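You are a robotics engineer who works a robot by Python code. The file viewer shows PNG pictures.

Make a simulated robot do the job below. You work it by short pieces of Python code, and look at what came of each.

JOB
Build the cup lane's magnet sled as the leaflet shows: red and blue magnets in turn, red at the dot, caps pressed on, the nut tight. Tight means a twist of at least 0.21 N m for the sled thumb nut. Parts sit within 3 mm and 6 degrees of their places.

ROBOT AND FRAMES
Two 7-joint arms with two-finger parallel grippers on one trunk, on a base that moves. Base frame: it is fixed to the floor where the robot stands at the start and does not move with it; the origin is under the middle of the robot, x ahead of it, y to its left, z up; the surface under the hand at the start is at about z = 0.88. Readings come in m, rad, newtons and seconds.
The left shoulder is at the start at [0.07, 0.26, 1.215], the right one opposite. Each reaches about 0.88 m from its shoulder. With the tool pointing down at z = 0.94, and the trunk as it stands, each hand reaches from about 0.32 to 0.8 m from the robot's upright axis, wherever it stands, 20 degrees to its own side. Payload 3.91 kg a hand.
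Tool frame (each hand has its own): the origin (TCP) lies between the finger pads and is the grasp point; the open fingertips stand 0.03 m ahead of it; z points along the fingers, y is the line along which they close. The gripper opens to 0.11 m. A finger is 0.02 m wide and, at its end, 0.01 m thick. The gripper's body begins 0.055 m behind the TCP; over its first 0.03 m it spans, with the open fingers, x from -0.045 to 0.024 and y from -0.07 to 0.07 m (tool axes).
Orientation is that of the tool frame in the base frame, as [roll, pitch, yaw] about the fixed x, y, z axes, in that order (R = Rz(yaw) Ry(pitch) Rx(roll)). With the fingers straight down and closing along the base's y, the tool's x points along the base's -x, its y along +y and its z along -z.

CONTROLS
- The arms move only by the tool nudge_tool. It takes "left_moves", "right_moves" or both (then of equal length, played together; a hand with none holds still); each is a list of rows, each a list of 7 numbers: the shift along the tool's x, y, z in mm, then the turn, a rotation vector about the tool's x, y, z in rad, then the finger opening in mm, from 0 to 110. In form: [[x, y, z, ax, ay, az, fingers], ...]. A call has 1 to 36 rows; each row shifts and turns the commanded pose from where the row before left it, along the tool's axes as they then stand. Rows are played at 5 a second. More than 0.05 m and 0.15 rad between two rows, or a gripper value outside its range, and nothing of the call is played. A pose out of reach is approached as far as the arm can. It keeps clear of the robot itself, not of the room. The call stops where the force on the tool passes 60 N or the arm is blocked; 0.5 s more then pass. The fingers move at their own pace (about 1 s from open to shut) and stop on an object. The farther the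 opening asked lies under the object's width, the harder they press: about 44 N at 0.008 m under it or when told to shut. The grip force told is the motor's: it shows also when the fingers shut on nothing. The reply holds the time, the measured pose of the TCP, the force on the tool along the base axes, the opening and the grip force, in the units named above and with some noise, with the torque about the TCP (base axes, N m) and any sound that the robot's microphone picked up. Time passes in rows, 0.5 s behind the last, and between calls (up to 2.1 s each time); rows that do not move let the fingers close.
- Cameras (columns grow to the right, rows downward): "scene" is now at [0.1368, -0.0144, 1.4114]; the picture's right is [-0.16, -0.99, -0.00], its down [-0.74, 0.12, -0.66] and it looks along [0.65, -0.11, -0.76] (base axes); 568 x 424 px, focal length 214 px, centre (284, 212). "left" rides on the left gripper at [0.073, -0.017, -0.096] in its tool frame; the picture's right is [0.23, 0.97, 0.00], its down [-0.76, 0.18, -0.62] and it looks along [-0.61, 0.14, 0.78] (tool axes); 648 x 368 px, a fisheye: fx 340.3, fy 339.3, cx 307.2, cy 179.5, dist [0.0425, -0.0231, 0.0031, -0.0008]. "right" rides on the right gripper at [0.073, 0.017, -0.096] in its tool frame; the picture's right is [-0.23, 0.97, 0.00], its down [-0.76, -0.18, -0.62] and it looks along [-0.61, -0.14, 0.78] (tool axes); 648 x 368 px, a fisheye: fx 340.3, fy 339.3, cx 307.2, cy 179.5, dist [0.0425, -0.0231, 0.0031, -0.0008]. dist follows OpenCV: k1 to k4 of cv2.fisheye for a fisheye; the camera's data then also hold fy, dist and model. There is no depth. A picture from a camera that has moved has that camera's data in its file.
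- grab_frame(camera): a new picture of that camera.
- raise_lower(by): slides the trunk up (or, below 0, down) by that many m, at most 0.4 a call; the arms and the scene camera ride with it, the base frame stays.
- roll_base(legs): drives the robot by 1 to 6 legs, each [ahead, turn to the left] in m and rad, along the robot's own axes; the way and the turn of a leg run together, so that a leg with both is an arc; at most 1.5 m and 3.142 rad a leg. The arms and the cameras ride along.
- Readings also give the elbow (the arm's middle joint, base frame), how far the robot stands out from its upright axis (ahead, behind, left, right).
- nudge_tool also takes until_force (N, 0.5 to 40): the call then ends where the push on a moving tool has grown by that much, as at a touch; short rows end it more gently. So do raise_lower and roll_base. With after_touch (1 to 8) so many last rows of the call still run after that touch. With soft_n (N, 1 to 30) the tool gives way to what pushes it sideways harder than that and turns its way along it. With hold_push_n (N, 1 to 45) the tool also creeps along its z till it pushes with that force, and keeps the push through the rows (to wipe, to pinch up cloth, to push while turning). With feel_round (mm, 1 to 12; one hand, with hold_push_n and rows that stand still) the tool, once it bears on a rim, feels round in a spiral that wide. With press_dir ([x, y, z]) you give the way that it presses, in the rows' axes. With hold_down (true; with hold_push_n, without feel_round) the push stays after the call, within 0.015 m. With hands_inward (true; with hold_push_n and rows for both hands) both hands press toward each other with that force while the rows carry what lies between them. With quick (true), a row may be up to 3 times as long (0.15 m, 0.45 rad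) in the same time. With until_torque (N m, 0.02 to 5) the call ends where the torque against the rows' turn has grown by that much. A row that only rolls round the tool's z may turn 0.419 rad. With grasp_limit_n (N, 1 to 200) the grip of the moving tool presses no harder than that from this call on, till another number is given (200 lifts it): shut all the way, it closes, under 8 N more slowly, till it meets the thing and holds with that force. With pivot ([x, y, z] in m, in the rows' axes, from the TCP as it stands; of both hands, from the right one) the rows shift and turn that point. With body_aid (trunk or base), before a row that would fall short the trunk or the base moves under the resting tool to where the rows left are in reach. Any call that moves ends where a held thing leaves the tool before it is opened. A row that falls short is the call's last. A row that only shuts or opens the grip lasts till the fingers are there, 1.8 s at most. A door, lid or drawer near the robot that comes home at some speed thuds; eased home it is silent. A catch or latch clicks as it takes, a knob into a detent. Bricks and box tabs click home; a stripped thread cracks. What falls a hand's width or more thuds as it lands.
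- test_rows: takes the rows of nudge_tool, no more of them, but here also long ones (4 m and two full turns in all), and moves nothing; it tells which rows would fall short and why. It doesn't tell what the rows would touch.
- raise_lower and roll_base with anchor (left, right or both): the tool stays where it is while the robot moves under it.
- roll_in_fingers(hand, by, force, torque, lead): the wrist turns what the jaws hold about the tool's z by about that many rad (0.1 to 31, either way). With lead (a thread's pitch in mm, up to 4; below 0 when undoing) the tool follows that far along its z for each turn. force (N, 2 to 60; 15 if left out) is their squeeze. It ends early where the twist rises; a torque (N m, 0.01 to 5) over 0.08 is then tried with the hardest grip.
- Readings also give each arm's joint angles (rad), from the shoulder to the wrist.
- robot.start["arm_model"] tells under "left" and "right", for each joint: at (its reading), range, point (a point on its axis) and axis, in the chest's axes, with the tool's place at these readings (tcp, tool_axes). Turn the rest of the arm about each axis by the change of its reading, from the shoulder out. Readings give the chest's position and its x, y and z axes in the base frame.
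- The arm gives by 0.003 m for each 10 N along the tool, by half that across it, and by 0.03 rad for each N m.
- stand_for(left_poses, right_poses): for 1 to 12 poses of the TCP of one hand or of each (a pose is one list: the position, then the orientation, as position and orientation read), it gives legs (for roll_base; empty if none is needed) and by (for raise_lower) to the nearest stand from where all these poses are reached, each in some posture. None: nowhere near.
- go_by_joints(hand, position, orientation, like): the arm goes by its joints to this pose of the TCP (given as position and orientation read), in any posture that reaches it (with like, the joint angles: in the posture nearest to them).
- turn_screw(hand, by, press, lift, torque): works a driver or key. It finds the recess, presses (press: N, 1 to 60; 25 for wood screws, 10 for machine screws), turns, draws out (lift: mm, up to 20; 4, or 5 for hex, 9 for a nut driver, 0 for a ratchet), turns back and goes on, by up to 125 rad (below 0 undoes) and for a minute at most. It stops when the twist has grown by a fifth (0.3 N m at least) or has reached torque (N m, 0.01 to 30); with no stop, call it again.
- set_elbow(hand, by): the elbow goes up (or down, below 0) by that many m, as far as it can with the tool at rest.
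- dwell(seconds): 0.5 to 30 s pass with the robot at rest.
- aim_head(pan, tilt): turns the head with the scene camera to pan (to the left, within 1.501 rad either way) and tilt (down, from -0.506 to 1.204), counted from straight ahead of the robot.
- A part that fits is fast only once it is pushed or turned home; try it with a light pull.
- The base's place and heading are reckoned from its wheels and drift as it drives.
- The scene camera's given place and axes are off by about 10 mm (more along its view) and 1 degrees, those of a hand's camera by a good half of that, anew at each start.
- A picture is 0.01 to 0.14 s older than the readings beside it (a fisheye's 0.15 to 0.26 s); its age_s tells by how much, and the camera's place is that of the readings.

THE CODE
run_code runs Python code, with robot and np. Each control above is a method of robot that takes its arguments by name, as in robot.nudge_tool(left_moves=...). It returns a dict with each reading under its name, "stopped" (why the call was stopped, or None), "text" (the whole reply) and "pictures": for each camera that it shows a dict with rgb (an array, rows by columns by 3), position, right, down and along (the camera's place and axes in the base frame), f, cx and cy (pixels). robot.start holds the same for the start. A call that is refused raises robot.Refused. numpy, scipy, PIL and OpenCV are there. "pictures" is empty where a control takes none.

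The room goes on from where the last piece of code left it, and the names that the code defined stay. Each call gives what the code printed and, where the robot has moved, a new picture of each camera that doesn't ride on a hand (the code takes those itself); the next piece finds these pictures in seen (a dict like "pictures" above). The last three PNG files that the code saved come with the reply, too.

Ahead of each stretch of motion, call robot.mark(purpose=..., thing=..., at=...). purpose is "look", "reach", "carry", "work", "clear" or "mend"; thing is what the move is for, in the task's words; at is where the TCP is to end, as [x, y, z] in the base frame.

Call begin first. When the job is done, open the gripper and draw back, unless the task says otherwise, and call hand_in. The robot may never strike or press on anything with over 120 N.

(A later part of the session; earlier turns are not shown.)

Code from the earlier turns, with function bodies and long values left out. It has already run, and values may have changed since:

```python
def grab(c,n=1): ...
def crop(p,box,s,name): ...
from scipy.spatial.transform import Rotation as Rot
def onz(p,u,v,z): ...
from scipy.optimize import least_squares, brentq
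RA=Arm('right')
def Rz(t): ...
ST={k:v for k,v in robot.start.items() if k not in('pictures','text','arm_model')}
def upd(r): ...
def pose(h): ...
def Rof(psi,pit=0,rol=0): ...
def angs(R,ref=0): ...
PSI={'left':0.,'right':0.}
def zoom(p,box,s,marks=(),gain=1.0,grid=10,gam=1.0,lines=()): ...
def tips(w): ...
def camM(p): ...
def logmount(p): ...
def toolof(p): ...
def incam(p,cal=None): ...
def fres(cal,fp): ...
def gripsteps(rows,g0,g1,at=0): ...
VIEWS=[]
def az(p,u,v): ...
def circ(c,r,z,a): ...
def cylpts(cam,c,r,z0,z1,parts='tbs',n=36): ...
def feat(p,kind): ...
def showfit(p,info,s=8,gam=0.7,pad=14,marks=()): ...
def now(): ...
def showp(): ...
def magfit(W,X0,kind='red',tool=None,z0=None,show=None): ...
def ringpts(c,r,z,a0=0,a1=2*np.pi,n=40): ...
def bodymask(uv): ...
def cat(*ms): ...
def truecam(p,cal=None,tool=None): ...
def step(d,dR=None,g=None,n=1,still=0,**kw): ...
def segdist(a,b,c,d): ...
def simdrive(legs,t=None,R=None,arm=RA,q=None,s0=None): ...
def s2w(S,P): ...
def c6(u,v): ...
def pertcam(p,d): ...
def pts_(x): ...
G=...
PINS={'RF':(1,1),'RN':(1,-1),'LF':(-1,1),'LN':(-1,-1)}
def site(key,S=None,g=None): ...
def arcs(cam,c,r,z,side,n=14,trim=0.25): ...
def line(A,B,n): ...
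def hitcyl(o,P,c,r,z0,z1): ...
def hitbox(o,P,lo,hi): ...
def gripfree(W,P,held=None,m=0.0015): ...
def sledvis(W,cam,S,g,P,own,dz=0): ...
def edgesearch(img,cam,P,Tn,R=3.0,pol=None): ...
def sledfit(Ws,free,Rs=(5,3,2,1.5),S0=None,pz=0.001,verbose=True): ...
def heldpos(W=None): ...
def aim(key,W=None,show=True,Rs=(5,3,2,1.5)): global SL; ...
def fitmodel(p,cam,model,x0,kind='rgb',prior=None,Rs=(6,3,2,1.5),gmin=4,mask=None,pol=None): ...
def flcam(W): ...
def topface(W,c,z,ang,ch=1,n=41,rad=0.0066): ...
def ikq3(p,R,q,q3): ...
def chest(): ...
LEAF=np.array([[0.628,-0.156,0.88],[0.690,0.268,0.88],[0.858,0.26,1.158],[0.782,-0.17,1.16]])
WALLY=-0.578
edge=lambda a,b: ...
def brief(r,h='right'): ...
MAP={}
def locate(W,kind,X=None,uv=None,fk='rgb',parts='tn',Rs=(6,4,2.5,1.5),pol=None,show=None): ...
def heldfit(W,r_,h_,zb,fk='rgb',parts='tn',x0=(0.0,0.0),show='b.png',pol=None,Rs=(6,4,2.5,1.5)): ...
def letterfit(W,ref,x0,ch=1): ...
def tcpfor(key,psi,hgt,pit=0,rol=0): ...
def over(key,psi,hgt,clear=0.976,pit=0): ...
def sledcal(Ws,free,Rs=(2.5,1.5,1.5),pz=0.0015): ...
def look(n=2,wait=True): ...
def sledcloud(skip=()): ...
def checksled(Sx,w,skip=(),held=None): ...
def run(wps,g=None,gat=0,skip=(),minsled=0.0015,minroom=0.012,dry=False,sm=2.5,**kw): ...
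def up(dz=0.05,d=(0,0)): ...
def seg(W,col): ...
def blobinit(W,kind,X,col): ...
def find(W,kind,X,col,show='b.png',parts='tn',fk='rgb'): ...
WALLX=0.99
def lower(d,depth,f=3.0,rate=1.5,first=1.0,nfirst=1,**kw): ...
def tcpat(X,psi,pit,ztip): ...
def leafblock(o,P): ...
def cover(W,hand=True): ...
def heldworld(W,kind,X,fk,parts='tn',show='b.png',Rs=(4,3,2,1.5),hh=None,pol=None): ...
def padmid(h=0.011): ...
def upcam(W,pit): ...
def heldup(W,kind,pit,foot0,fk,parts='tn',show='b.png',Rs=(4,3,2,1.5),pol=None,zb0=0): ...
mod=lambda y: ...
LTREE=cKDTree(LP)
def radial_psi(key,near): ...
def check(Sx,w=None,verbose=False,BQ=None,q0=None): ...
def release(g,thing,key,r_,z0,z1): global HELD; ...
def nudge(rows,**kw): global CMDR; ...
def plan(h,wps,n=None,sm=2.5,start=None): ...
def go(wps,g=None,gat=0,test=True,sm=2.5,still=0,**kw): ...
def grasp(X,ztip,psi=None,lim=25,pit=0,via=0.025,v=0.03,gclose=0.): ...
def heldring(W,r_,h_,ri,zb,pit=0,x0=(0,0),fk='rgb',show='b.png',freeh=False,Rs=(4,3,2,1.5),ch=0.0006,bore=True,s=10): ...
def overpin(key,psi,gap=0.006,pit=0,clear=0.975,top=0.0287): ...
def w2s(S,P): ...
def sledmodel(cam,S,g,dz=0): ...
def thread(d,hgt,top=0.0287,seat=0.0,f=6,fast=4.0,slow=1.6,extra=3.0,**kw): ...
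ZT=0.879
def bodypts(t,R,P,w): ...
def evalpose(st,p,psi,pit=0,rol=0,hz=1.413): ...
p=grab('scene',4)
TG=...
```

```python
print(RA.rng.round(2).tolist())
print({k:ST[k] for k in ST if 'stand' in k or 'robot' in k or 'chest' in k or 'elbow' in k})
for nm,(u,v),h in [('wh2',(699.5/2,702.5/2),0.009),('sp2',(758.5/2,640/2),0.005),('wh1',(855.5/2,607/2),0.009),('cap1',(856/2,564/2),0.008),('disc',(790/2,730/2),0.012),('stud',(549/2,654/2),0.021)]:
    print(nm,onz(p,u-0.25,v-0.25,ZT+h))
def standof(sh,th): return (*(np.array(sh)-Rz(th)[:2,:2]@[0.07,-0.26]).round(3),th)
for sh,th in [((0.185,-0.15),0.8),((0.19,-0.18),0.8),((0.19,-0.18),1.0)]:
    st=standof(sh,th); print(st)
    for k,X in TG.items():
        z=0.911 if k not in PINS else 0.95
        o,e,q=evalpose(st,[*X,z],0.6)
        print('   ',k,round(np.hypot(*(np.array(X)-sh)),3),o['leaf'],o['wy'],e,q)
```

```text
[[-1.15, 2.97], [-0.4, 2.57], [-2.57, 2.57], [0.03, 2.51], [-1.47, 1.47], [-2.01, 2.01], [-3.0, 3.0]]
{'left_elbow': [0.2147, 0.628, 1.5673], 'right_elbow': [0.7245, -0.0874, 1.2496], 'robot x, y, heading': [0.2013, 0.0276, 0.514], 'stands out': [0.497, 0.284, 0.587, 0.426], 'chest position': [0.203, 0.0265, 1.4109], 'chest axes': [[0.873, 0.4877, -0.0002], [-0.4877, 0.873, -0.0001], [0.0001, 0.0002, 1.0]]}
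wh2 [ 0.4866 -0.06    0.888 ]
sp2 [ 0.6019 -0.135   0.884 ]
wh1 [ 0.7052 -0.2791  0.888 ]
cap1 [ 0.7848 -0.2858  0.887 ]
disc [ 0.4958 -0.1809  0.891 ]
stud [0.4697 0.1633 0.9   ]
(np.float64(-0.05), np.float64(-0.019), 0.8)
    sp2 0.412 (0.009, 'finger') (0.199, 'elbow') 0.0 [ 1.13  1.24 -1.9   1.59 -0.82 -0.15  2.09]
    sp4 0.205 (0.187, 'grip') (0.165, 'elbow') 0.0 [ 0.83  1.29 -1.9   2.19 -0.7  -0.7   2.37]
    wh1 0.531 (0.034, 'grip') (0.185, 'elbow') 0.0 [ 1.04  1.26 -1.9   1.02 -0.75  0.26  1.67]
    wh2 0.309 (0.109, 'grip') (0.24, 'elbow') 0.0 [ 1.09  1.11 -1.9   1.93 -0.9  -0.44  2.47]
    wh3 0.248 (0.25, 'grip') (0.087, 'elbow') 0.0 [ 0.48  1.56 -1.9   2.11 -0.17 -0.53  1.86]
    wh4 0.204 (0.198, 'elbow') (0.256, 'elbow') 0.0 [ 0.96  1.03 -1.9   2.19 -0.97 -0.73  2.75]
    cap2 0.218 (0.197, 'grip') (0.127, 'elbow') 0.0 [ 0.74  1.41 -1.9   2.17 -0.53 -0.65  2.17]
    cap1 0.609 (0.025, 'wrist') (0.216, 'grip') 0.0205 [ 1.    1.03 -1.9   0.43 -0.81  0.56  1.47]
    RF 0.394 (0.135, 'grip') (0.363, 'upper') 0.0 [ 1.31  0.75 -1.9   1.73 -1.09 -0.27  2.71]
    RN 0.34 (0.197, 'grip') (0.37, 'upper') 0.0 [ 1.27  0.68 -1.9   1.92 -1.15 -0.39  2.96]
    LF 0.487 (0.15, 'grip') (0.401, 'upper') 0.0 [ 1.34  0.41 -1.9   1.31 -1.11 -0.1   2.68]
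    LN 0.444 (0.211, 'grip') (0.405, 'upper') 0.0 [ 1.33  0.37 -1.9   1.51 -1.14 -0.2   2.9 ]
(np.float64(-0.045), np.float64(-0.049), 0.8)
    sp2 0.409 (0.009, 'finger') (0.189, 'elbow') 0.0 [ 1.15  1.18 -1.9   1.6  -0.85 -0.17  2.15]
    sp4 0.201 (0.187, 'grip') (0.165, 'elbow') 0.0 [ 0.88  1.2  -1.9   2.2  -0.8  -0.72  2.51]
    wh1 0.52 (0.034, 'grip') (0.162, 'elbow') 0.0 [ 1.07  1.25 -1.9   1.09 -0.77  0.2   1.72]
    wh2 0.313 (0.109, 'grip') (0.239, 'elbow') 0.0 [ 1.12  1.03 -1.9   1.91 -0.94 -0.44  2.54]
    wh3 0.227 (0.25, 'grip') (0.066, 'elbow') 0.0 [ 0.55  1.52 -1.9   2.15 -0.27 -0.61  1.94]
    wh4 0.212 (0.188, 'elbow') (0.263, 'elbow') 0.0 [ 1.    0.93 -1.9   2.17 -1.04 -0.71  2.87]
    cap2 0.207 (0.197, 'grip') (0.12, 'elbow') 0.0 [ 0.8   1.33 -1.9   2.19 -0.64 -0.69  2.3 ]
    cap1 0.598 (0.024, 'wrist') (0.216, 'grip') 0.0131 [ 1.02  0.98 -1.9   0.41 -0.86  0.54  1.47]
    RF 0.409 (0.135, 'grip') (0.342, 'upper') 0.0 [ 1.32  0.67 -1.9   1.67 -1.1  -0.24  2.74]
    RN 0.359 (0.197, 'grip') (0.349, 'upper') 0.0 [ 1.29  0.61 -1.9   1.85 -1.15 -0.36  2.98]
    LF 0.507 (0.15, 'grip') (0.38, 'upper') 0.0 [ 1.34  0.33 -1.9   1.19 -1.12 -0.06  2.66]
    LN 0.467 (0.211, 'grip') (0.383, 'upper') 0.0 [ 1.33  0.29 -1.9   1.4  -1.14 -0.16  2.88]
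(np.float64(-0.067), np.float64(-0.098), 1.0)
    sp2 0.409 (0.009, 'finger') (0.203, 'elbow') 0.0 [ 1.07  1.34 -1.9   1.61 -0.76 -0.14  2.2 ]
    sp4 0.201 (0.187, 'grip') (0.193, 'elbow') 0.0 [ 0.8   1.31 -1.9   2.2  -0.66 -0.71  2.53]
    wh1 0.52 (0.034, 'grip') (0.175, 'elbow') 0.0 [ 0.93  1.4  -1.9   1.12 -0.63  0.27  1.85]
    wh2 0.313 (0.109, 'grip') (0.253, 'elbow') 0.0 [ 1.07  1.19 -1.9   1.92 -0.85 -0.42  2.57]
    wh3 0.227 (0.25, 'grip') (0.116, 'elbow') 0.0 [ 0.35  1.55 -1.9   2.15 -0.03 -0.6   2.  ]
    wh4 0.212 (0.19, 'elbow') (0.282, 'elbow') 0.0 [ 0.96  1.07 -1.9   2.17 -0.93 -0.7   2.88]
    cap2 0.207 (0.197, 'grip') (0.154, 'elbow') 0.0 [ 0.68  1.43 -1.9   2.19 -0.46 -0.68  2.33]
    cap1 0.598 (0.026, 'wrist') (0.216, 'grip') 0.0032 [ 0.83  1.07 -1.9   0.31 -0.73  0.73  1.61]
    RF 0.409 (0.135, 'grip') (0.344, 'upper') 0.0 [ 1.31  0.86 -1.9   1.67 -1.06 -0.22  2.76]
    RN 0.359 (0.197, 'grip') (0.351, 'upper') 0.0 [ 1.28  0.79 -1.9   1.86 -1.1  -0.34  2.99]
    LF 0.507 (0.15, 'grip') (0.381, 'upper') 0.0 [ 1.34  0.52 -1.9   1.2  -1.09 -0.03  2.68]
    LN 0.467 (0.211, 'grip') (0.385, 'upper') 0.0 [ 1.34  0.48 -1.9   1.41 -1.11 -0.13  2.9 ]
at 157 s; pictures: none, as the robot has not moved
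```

```python
s0=np.array(ST['robot x, y, heading']); tgt=np.array([-0.05,-0.035,0.85])
def mk(y): return [[-0.03,y[0]],[y[1],0],[-0.05,y[2]]]
def es(legs,s):
    x,y,t=s
    for a,b in legs:
        if abs(b)<1e-9: x+=a*np.cos(t);y+=a*np.sin(t)
        else: x+=a/b*(np.sin(t+b)-np.sin(t));y-=a/b*(np.cos(t+b)-np.cos(t));t+=b
    return np.array([x,y,t])
y=least_squares(lambda y:es(mk(y),s0)-tgt,[-0.3,-0.2,0.6]).x; legsN=[[round(float(a),3),round(float(b),3)] for a,b in mk(y)]; print(legsN,es(legsN,s0))
t,R=pose('right'); simdrive(legsN,t+[0,0,0.05],R)
run(up(0.05),skip=('RF',),dry=True)
```

```text
[[-0.03, -0.354], [-0.183, 0.0], [-0.05, 0.69]] [-0.0504 -0.0351  0.85  ]
[0.199 0.026 0.479] [ 1.27  0.27 -2.    2.23 -1.12 -0.61  1.88] 0.0 [ 0.727 -0.078  1.288]
[0.19  0.022 0.372] [ 1.28  0.21 -1.96  2.13 -1.11 -0.52  1.75] 0.0 [ 0.701 -0.11   1.293]
[0.182 0.02  0.266] [ 1.29  0.13 -1.94  2.02 -1.1  -0.44  1.63] 0.0 [ 0.671 -0.137  1.296]
[0.173 0.018 0.16 ] [ 1.3   0.04 -1.92  1.9  -1.1  -0.37  1.51] 0.0 [ 0.64  -0.158  1.3  ]
[0.155 0.015 0.16 ] [ 1.31  0.06 -1.92  1.85 -1.09 -0.33  1.45] 0.0 [ 0.623 -0.165  1.304]
[0.101 0.006 0.16 ] [ 1.34  0.07 -1.9   1.69 -1.05 -0.22  1.29] 0.0 [ 0.573 -0.178  1.314]
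[ 0.047 -0.003  0.16 ] [ 1.36  0.05 -1.9   1.49 -1.03 -0.1   1.14] 0.0 [ 0.52  -0.181  1.323]
[-0.008 -0.011  0.16 ] [ 1.38  0.   -1.93  1.25 -1.01  0.04  0.99] 0.0 [ 0.464 -0.171  1.33 ]
[-0.012 -0.012  0.229] [ 1.38  0.1  -1.91  1.32 -1.01  0.01  1.03] 0.0 [ 0.478 -0.174  1.33 ]
[-0.027 -0.017  0.436] [ 1.38  0.38 -1.9   1.53 -0.99 -0.08  1.13] 0.0 [ 0.515 -0.177  1.333]
[-0.039 -0.025  0.643] [ 1.37  0.66 -1.9   1.7  -0.95 -0.15  1.2 ] 0.0 [ 0.544 -0.174  1.338]
[-0.05  -0.035  0.85 ] [ 1.35  0.94 -1.91  1.84 -0.9  -0.2   1.24] 0.0 [ 0.565 -0.166  1.346]
clearance {'leaf': (0.019, 'elbow', 0), 'wy': (0.355, 'upper', 0), 'wx': (0.171, 'elbow', 4)} q7 1.71 1.95 ik 0.0 rows 5
sled clearance (0.0264, 'r0', 1.5)
every row is in reach
at 157 s; pictures: scene
```

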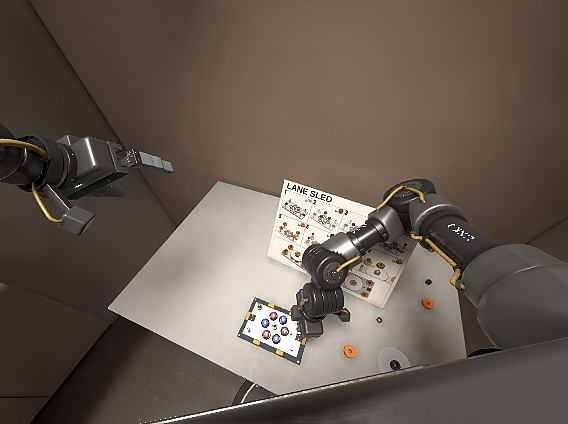

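```python
def P6(p,psi): return [*map(float,p),*map(float,Rot.from_matrix(Rof(psi)).as_euler('xyz'))]
for ps in [[P6((-0.3,-0.2,0.95),0)],[P6((-0.8,0.0,0.95),0)],[P6((-1.3,0.0,0.95),0)],[P6((-0.3,0.9,0.95),0)],[P6((*TG[k],0.92),0.8) for k in ['sp4','wh3','wh4','wh1','sp2','cap2']]]:
    r=robot.stand_for(right_poses=ps); print(r['text'][:200]); 
    if r.get('legs') is not None: print(es(r['legs'],s0))
```

```text
legs: [[0.0, -0.321], [-0.2372, 0.0], [0.0, 0.321]]
by: 0.0
[-0.0315 -0.0179  0.514 ]
legs: [[0.0, -0.785], [-0.7425, 0.0], [0.0, 0.785]]
by: 0.0
[-0.5141  0.2264  0.514 ]
legs: [[0.0, -0.656], [-1.2301, 0.0], [0.0, 0.656]]
by: 0.0
[-1.0164  0.2017  0.514 ]
legs: [[0.0, -1.487], [-0.9031, 0.0], [0.0, 1.487]]
by: 0.0
[-0.307   0.7741  0.514 ]
legs: []
by: 0.0
[0.2013 0.0276 0.514 ]
at 157 s; pictures: scene
```

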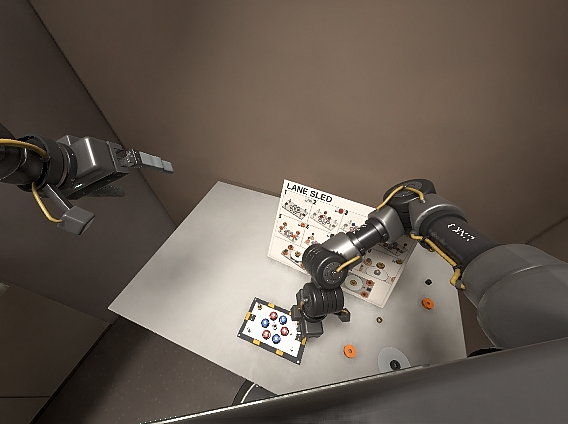

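```python
t,R=pose('right')
robot.mark(purpose='clear',thing='spacer',at=[float(t[0]),float(t[1]),float(t[2]+0.05)])
r=run(up(0.05),skip=('RF',))
robot.mark(purpose='reach',thing='spacer',at=[0.597,-0.142,0.911])
r=upd(robot.roll_base(legs=legsN,anchor='right')); print(r['text'])
CMDR=pose('right')[1]; print(angs(CMDR,PSI['right']))
W=look(); aim_=sledfit([W],[],Rs=(8,5,3,2,1.5),pz=0.002); zoom(W,(0,0,648,368),2,gam=0.6,grid=40,lines=[aim_[1][0]['uv']]).save('a.png')
pS=grab('scene',4); crop(pS,(150,150,568,424),3,'b.png')
```

```text
clearance {'leaf': (0.019, 'elbow', 0), 'wy': (0.355, 'upper', 0), 'wx': (0.171, 'elbow', 4)} q7 1.71 1.95 ik 0.0 rows 5
sled clearance (0.0264, 'r0', 1.5)
[158.5] p [0.5006 0.0845 0.976 ] ang [ 2.0016 -0.198   0.0004] F [-0.5, 0.2, -0.1] T [-0.01, -0.02, 0.0] w 0.024 gf 0.0 elb [0.7347, -0.0646, 1.2848] q [1.26, 0.28, -2.01, 2.26, -1.13, -0.64, 1.93]
clock: 171.9
left_position: [0.1102, 0.4508, 1.3514]
left_orientation: [-2.665, 0.598, -2.038]
left_force: [-0.5, 0.0, -0.4]
left_ft_torque: [-0.01, 0.01, 0.01]
left_grip_width: 0.1099
left_finger_force: 0.1
left_joint angles: [2.182, 0.824, -1.698, 2.485, -1.171, -0.194, -2.894]
left_elbow: [-0.2391, 0.5335, 1.57]
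right_position: [0.5, 0.0899, 0.9763]
right_orientation: [-3.138, 0.202, -1.134]
right_force: [-0.2, 0.4, -0.5]
right_ft_torque: [-0.01, 0.01, -0.02]
right_grip_width: 0.024
right_finger_force: 0.1
right_joint angles: [1.349, 0.935, -1.92, 1.85, -0.892, -0.206, 1.237]
right_elbow: [0.5655, -0.1622, 1.3468]
trunk travel left (down, up): [-0.921, 0.019]
robot x, y, heading: [-0.0497, -0.0364, 0.85]
stands out: [0.51, 0.284, 0.586, 0.625]
chest position: [-0.0488, -0.0322, 1.4113]
chest axes: [[0.6604, 0.7509, -0.0001], [-0.7509, 0.6604, 0.0], [0.0, 0.0001, 1.0]]
head pan, tilt: [-0.164, 0.855]
(np.float64(2.0075926535897937), np.float64(-0.20199999999999996), np.float64(-0.0035926535897934375))
sled [ 0.4624  0.1607 -1.579   0.0013] med 0.26 n 186
at 172 s; pictures: scene, a.png, b.png
```

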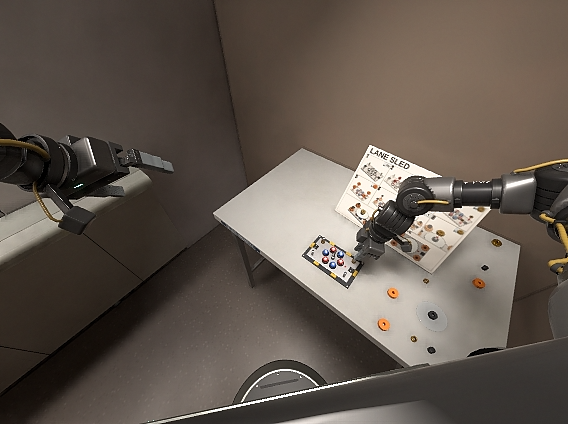

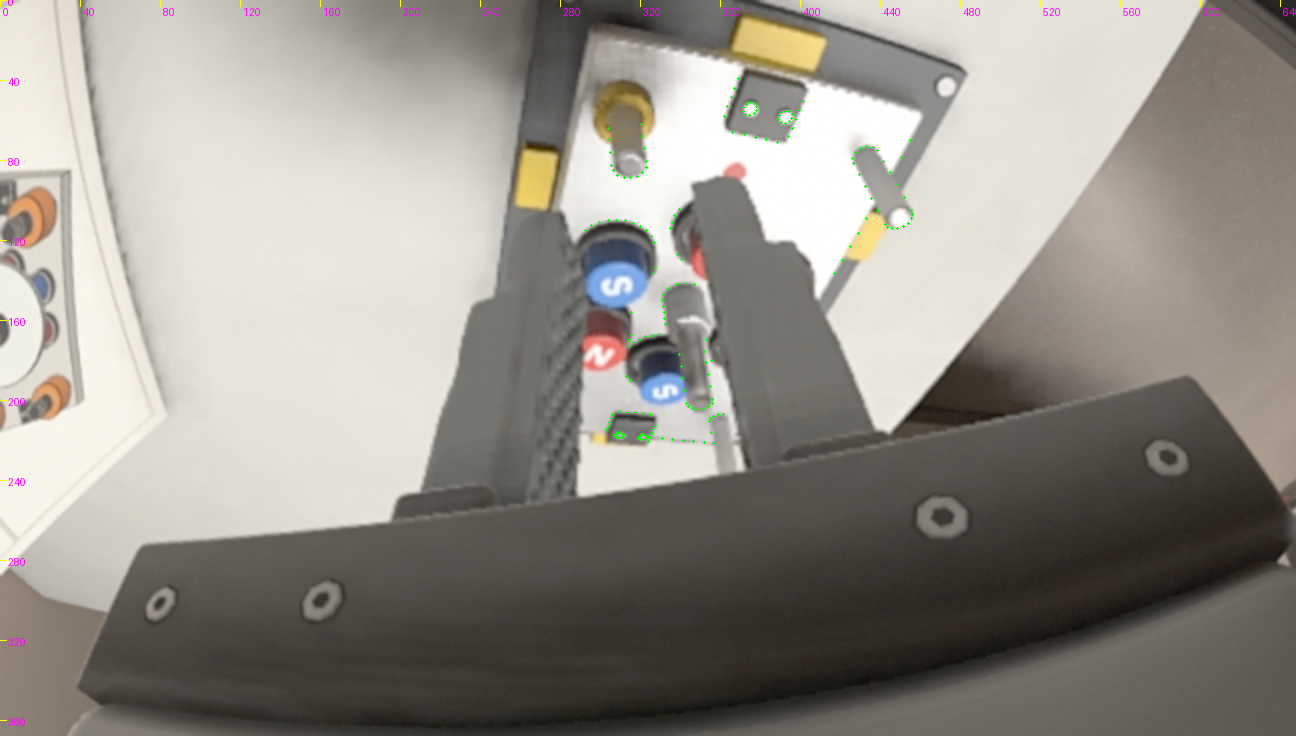

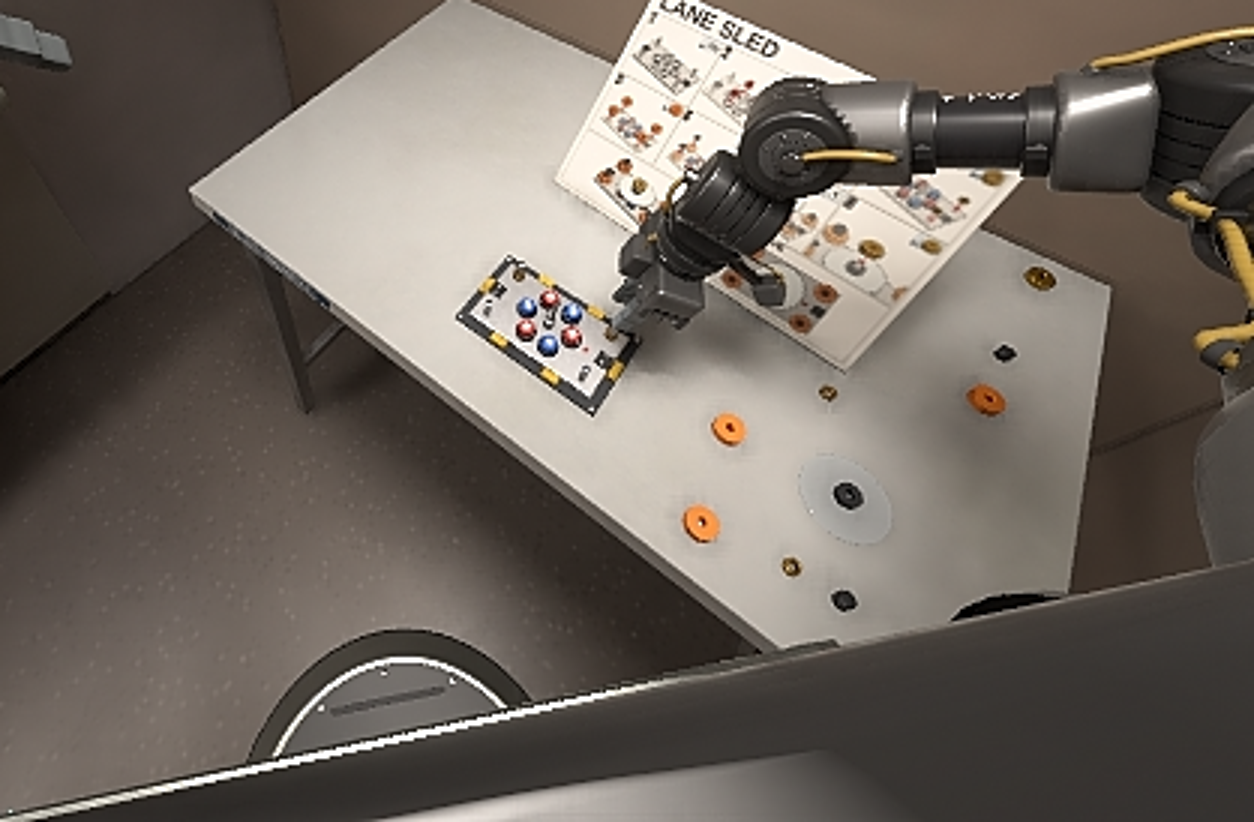

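```python
from scipy.spatial import cKDTree
SL=aim_[1][0]['S'][:3].copy(); SL0=np.array([0.464,0.153,-1.590]); LD0=LTREE.data.copy()
def toNow(X,S=None):
    S=SL if S is None else S; X=np.array(X,float); Y=X.copy(); Y[...,:2]=(X[...,:2]-SL0[:2])@Rz(S[2]-SL0[2])[:2,:2].T+S[:2]; return Y
def reroom():
    global LTREE,WALLX,WALLY
    LTREE=cKDTree(toNow(LD0)); WALLX=float(toNow([0.99,-0.1])[0]); WALLY=float(toNow([0.5,-0.578])[1])
reroom(); print(WALLX,WALLY)
sc=lambda u,v,h:onz(pS,150+(u+.5)/3-.5,150+(v+.5)/3-.5,ZT+h)[:2]
SC={'sp2':sc(828,393,0.005),'sp4':sc(791,567,0.005),'wh1':sc(986,399,0.008),'wh2':sc(728,429,0.008),'wh4':sc(701,523,0.008),'cap2':sc(845,600,0.008),'cap1':sc(1005,353,0.008),'nut':sc(1039,277,0.006),'disc':sc(848,494,0.008),'r0':sc(571,337,0.025),'r3':sc(527,307,0.025)}
for k,v in SC.items(): print(k,v.round(4), toNow(MAP[k]).round(4) if k in MAP else (site(k) if k[0]=='r' else ''))
```

```text
0.9911661990617076 -0.5698692750168848
sp2 [ 0.606  -0.1279] [ 0.5995 -0.1322]
sp4 [ 0.3964 -0.1523] 
wh1 [ 0.7117 -0.2707] 
wh2 [ 0.4889 -0.0527] 
wh4 [ 0.377  -0.0673] 
cap2 [ 0.3993 -0.2003] 
cap1 [ 0.7925 -0.2787] [ 0.7836 -0.2813]
nut [ 0.9504 -0.2976] [ 0.9283 -0.292 ]
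disc [ 0.5016 -0.1759] 
r0 [0.4678 0.1384] [0.4622 0.1297]
r3 [0.4694 0.2016] [0.4627 0.1917]
at 172 s; pictures: none, as the robot has not moved
```

```python
MAP.update(sp2=np.array([0.5995,-0.1322]),sp4=np.array([0.391,-0.159]),wh2=np.array([0.483,-0.059]),wh4=np.array([0.372,-0.074]),cap2=np.array([0.394,-0.207]),wh1=np.array([0.704,-0.274]),disc=np.array([0.495,-0.181]),wh3=toNow([0.385,-0.297]),cap1=toNow(MAP['cap1']),cap3=toNow(MAP['cap3']),cap4=toNow(MAP['cap4']),nut=toNow(MAP['nut']))
stN=tuple(ST['robot x, y, heading'])
for psi in (-0.3,0,0.3,0.6,0.9,1.2):
    for pit in (0,-0.1):
        print(psi,pit,[evalpose(stN,tcpat(MAP['sp2'],psi,pit,z),psi,pit)[0]['leaf'] for z in (0.002,0.035)], evalpose(stN,tcpat(MAP['sp2'],psi,pit,0.002),psi,pit)[2])
print(toNow(np.array(LEAF)))
```

```text
-0.3 0 [(0.017, 'finger'), (0.032, 'finger')] [ 1.12  1.25 -1.9   1.6  -0.82 -0.16  3.03]
-0.3 -0.1 [(0.017, 'finger'), (0.032, 'finger')] [ 1.11  1.25 -1.9   1.67 -0.81 -0.31  3.08]
0 0 [(0.019, 'finger'), (0.034, 'finger')] [ 1.12  1.25 -1.9   1.6  -0.82 -0.16  2.73]
0 -0.1 [(0.02, 'finger'), (0.034, 'finger')] [ 1.1   1.27 -1.9   1.68 -0.76 -0.31  2.76]
0.3 0 [(0.014, 'finger'), (0.028, 'finger')] [ 1.12  1.25 -1.9   1.6  -0.82 -0.16  2.43]
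0.3 -0.1 [(0.014, 'finger'), (0.028, 'finger')] [ 1.09  1.28 -1.9   1.68 -0.73 -0.29  2.44]
0.6 0 [(0.008, 'finger'), (0.021, 'grip')] [ 1.12  1.25 -1.9   1.6  -0.82 -0.16  2.13]
0.6 -0.1 [(0.008, 'finger'), (0.024, 'finger')] [ 1.08  1.3  -1.9   1.68 -0.7  -0.26  2.12]
0.9 0 [(-0.002, 'grip'), (0.013, 'grip')] [ 1.12  1.25 -1.9   1.6  -0.82 -0.16  1.83]
0.9 -0.1 [(0.003, 'grip'), (0.019, 'grip')] [ 1.08  1.3  -1.9   1.66 -0.68 -0.22  1.8 ]
1.2 0 [(0.002, 'finger'), (0.017, 'grip')] [ 1.12  1.25 -1.9   1.6  -0.82 -0.16  1.53]
1.2 -0.1 [(0.002, 'finger'), (0.018, 'finger')] [ 1.08  1.31 -1.9   1.64 -0.67 -0.17  1.49]
[[ 0.6298 -0.1465  0.88  ]
 [ 0.6871  0.2782  0.88  ]
 [ 0.8552  0.272   1.158 ]
 [ 0.7839 -0.1588  1.16  ]]
at 172 s; pictures: none, as the robot has not moved
```

```python
X=MAP['sp2']; psi=0.15
robot.mark(purpose='reach',thing='spacer',at=list(map(float,tcpat(X,psi,0,0.0016))))
r=run([dict(p=[0.56,-0.10,0.968],psi=0.5),dict(p=tcpat(X,psi,0,0.034),psi=psi,v=0.025)],g=30,gat=1)
W=look(); X=find(W,'sp',X,'yel'); zoom(W,(0,0,648,368),2,gam=0.7,grid=40).save('a.png')
```

```text
clearance {'leaf': (0.031, 'finger', 16), 'wy': (0.185, 'elbow', 15), 'wx': (0.324, 'wrist', 16)} q7 1.26 2.65 ik 0.0 rows 17
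sled clearance (0.0247, 'RF', 0.0)
[176.3] p [ 0.5995 -0.1341  0.9414] ang [0.1496 0.     0.0036] F [0.8, -0.3, 0.6] T [0.03, -0.01, 0.01] w 0.0302 gf 0.1 elb [0.5334, -0.3042, 1.3539] q [1.15, 1.32, -1.84, 1.68, -0.9, -0.17, 2.59]
blob [ 0.5967 -0.1338]
sp at [ 0.5962 -0.134   0.008 ] rms 0.85 34
at 177 s; pictures: scene, b.png, a.png
```

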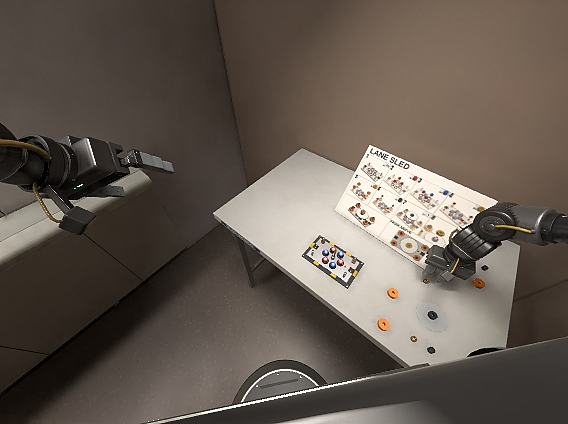

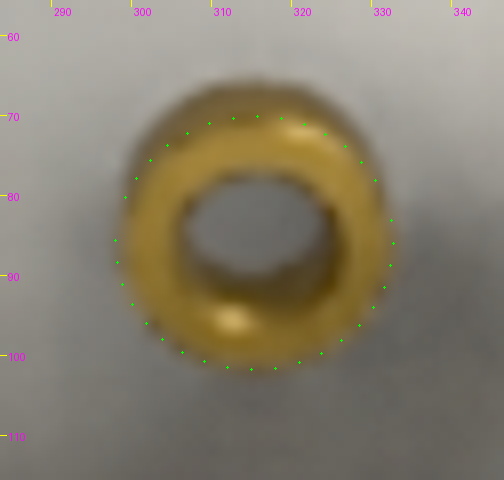

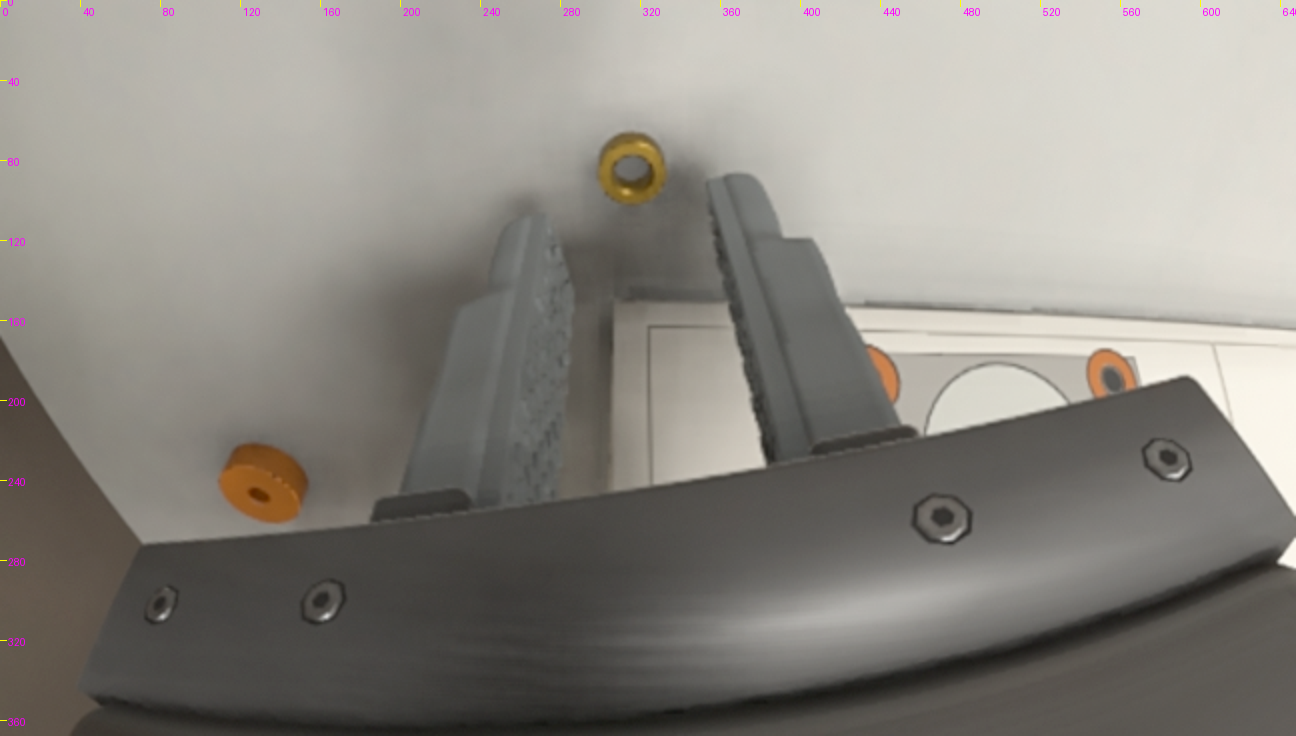

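```python
r=grasp(X,0.0018,via=0.018)
W=look(wait=False); t,R=pose('right'); HELD=heldring(W,0.008,0.0075,0.0045,t[2]-ZT); print(HELD)
```

```text
clearance {'leaf': (0.02, 'finger', 3), 'wy': (0.186, 'elbow', 0), 'wx': (0.325, 'wrist', 0)} q7 2.59 2.65 ik 0.0 rows 4
[179.3] p [ 0.5959 -0.1334  0.9124] ang [0.1506 0.     0.0036] F [-0.5, -0.7, 0.1] T [-0.01, 0.05, -0.03] w 0.0147 gf 26.0 elb [0.5409, -0.2934, 1.3399] q [1.16, 1.27, -1.94, 1.63, -0.8, -0.16, 2.59]
foot in tool [-0.42 -0.16 33.4 ] r,h,ri [8.14 7.55 4.59] rms 0.56 48
{'xy': array([-0.0004, -0.0002]), 'zb': np.float64(0.033399999999999985), 'r': 0.008, 'h': 0.0075}
at 179 s; pictures: scene, b.png
```

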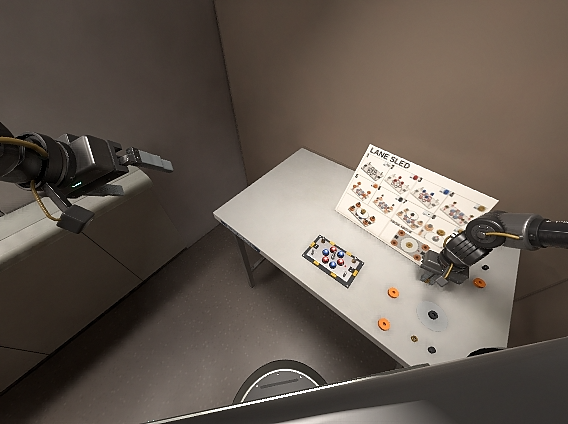

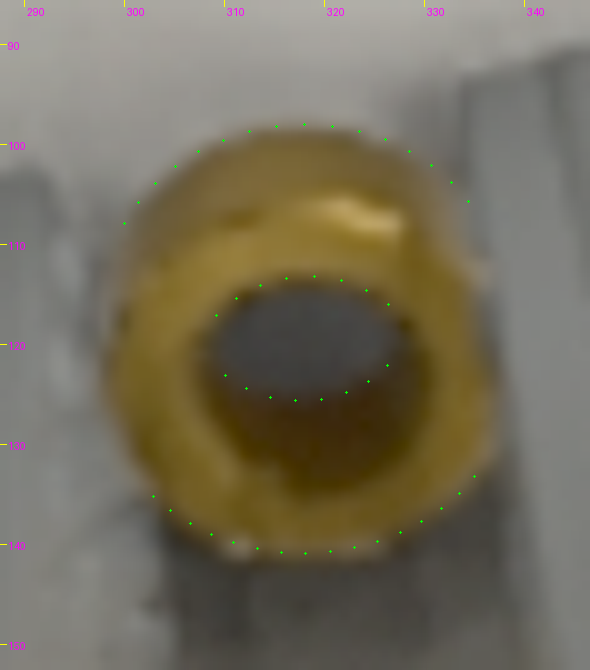

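```python
for i,V in enumerate(VIEWS):
    h=V.get('held')
    if h and abs(h['r']-0.008)<1e-4:
        ps,pit,rol=angs(V['rp'][1],2)
        print(i,V['rp'][0].round(4),round(pit,2),h['xy'].round(4),round(h['zb'],4),V['w']); heldring(V,0.008,0.0075,0.0045,h['zb'],pit=pit if abs(pit)>0.05 else 0,x0=h['xy'],show=None)
print('now',[VIEWS[-2]['rp'][0],W['rp'][0]])
for zb in (0.031,0.032,0.033): heldring(W,0.008,0.0075,0.0045,zb,show=None)
print([robot.grab_frame(camera='right').get('right_position') for i in range(3)])
```

```text
42 [0.5016 0.2159 0.9607] -0.0 [-0.0004 -0.0003] 0.0313 0.0149
foot in tool [-0.3  -0.15 31.3 ] r,h,ri [7.91 7.49 4.52] rms 0.51 48
43 [0.5013 0.2187 0.9262] -0.0 [-0.0003 -0.0002] 0.0313 0.0149
foot in tool [-0.57 -0.05 31.3 ] r,h,ri [8.2  7.54 4.52] rms 0.96 48
47 [0.5002 0.079  0.96  ] -0.2 [ 0.0023 -0.0002] 0.0325 0.0141
foot in tool [ 2.42 -0.29 32.46] r,h,ri [8.1  7.56 4.5 ] rms 0.49 48
48 [0.5007 0.084  0.9259] -0.2 [ 0.0024 -0.0002] 0.0325 0.0141
foot in tool [ 2.42 -0.11 32.48] r,h,ri [8.06 7.51 4.5 ] rms 0.71 46
now [array([ 0.5995, -0.1339,  0.9414]), array([ 0.5959, -0.1334,  0.9124])]
foot in tool [ 0.87  0.04 31.  ] r,h,ri [7.98 7.52 4.53] rms 0.55 48
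foot in tool [ 0.33 -0.04 32.  ] r,h,ri [8.04 7.54 4.56] rms 0.55 48
foot in tool [-0.21 -0.13 33.  ] r,h,ri [8.11 7.54 4.58] rms 0.56 48
[None, None, None]
at 179 s; pictures: none, as the robot has not moved
```

```python
HELD=heldring(W,0.008,0.0075,0.0045,0.032,show=None)
key='RN'; psi=1.1
robot.mark(purpose='carry',thing='spacer',at=list(map(float,tcpfor(key,psi,0))))
r=run(up(0.045,(-0.008,0))+overpin(key,psi))
d,hgt=aim(key)
```

```text
foot in tool [ 0.33 -0.04 32.  ] r,h,ri [8.04 7.54 4.56] rms 0.55 48
clearance {'leaf': (0.023, 'finger', 0), 'wy': (0.183, 'elbow', 2), 'wx': (0.328, 'wrist', 0)} q7 2.52 2.67 ik 0.0 rows 13
sled clearance (0.0057, 'RN', 13.0)
[182.4] p [0.4256 0.0951 0.9583] ang [ 1.0996  0.001  -0.0016] F [-0.2, 0.3, -0.1] T [0.01, -0.03, 0.02] w 0.0147 gf 25.6 elb [0.5556, -0.0792, 1.3136] q [1.29, 0.7, -1.89, 1.94, -1.17, -0.38, 2.51]
sled [ 0.4622  0.1591 -1.5809  0.0002] med 0.22 n 78
to go (mm) [-0.02 -1.25] part bottom above plate 33.6
at 183 s; pictures: scene, a.png
```

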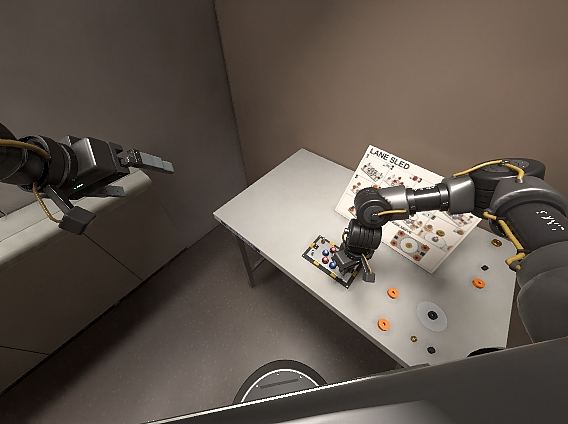

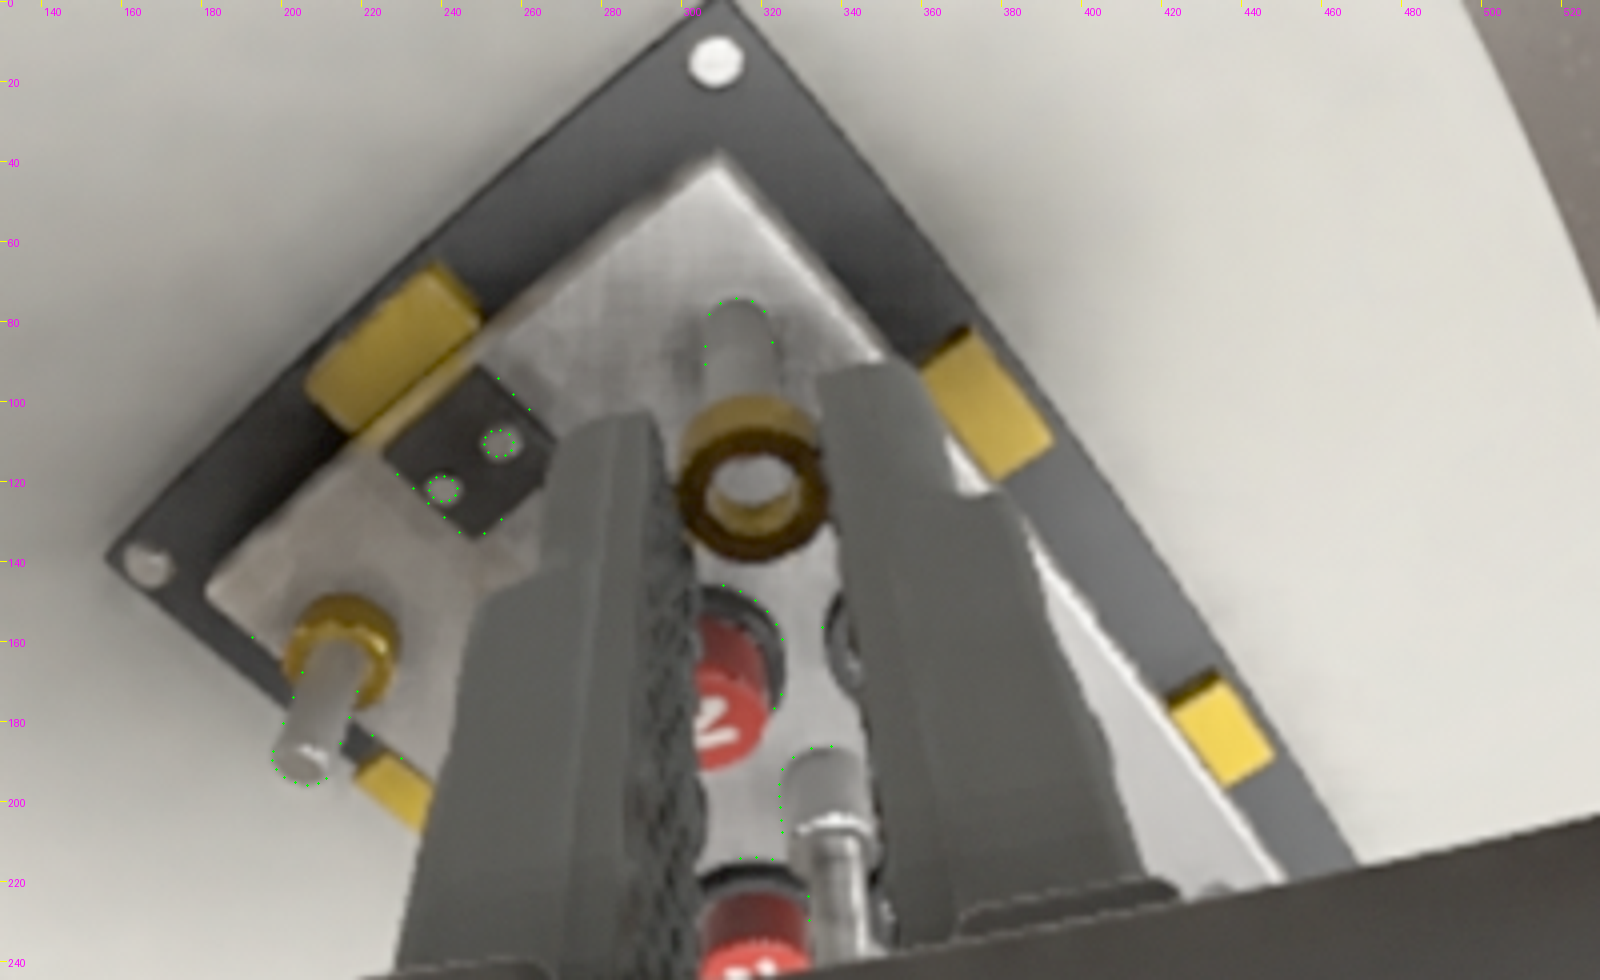

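```python
r=thread(d,hgt); print(r['stopped']); print('bottom above plate',(heldpos()[2]-G['zp'])*1000)
W=look(wait=False); zoom(W,(200,20,440,200),5,gam=0.6,grid=20).save('a.png')
```

```text
[186.8] p [0.4279 0.0951 0.9263] ang [ 1.0996  0.001  -0.0016] F [-0.5, -0.4, 0.2] T [0.0, 0.03, 0.04] w 0.0147 gf 25.7 elb [0.5444, -0.0794, 1.2934] q [1.22, 0.69, -1.89, 1.86, -1.11, -0.41, 2.44]
   >> stopped in row 16 (right hand): the force on the tool changed by as much as was asked; the commanded pose now lies on the row's line, as far along as the tool got
16 rows
stopped in row 16 (right hand): the force on the tool changed by as much as was asked; the commanded pose now lies on the row's line, as far along as the tool got
bottom above plate 1.8004577779011655
at 187 s; pictures: scene, a.png
```

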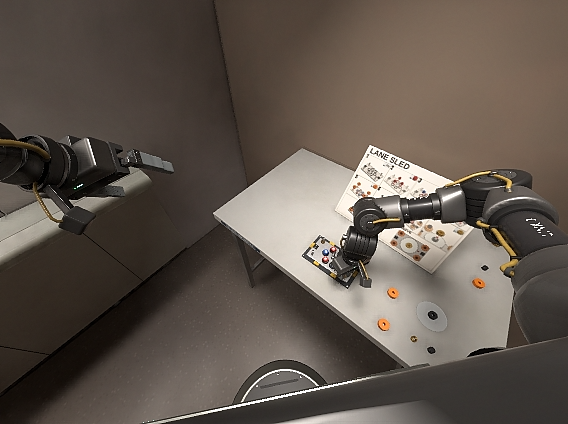

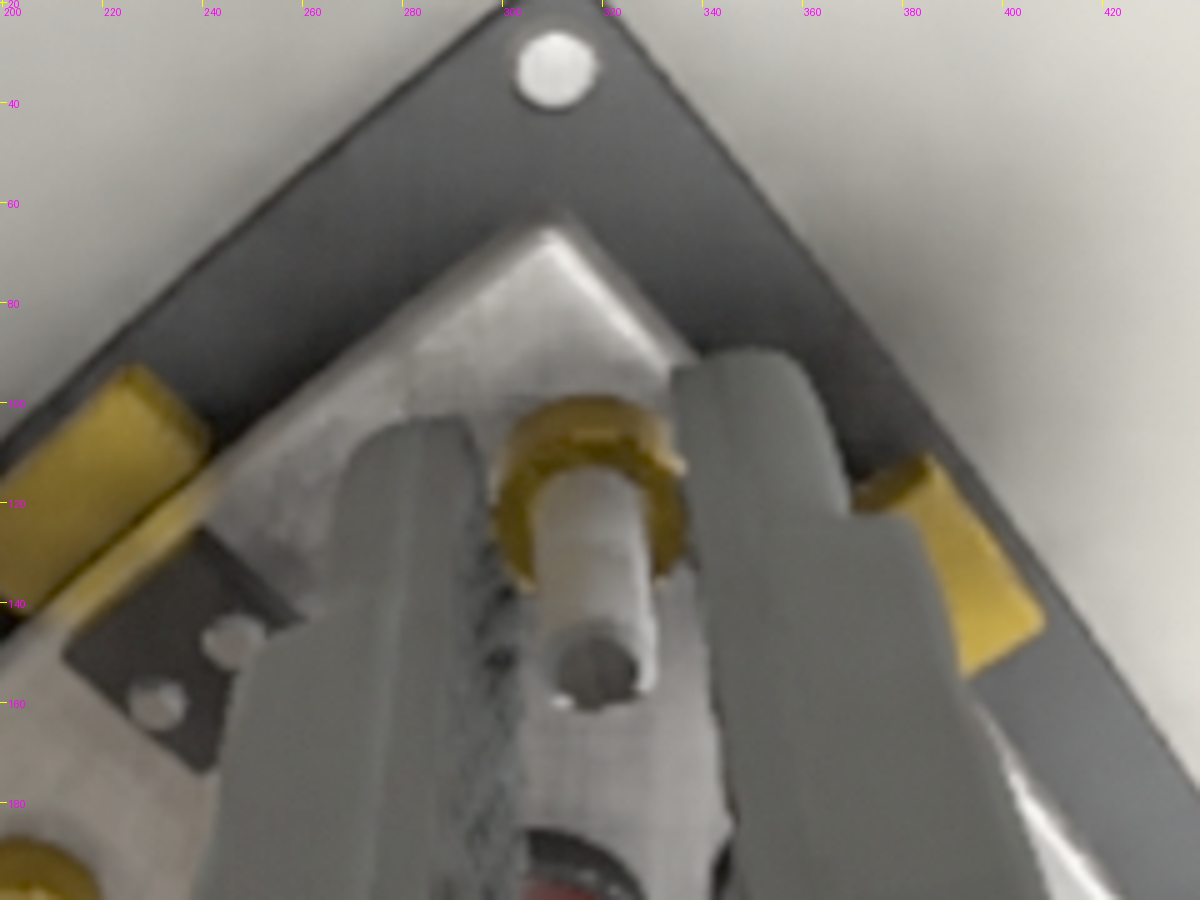

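```python
release(28,'spacer','RN',0.008,0,0.0078)
X=MAP['sp4']; psi=1.1
robot.mark(purpose='reach',thing='spacer',at=list(map(float,tcpat(X,psi,0,0.0016))))
r=run(up(0.048)+[dict(p=[X[0]+0.004,X[1]+0.03,0.962],psi=psi),dict(p=tcpat(X,psi,0,0.034),psi=psi,v=0.025)],skip=('RN',))
W=look(); X=find(W,'sp',X,'yel'); zoom(W,(0,0,648,368),2,gam=0.7,grid=40).save('a.png')
```

```text
[187.3] p [0.4258 0.096  0.925 ] ang [ 1.0996  0.001  -0.0016] F [-0.8, 0.0, 0.4] T [0.0, 0.01, -0.01] w 0.0287 gf 0.1 elb [0.5451, -0.0796, 1.2934] q [1.22, 0.69, -1.89, 1.86, -1.11, -0.41, 2.44]
clearance {'leaf': (0.186, 'grip', 0), 'wy': (0.157, 'elbow', 11), 'wx': (0.343, 'elbow', 5)} q7 2.0 2.58 ik 0.0 rows 12
sled clearance (0.026, 'r0', 1.5)
[190.1] p [ 0.3916 -0.1583  0.9436] ang [ 1.0996  0.001  -0.0016] F [0.9, 0.0, -0.3] T [-0.01, -0.04, 0.0] w 0.0287 gf 0.1 elb [0.5172, -0.3272, 1.3363] q [0.96, 1.34, -1.98, 2.3, -0.78, -0.72, 2.0]
blob [ 0.3921 -0.1573]
sp at [ 0.3921 -0.157   0.0078] rms 0.42 34
at 191 s; pictures: scene, b.png, a.png
```

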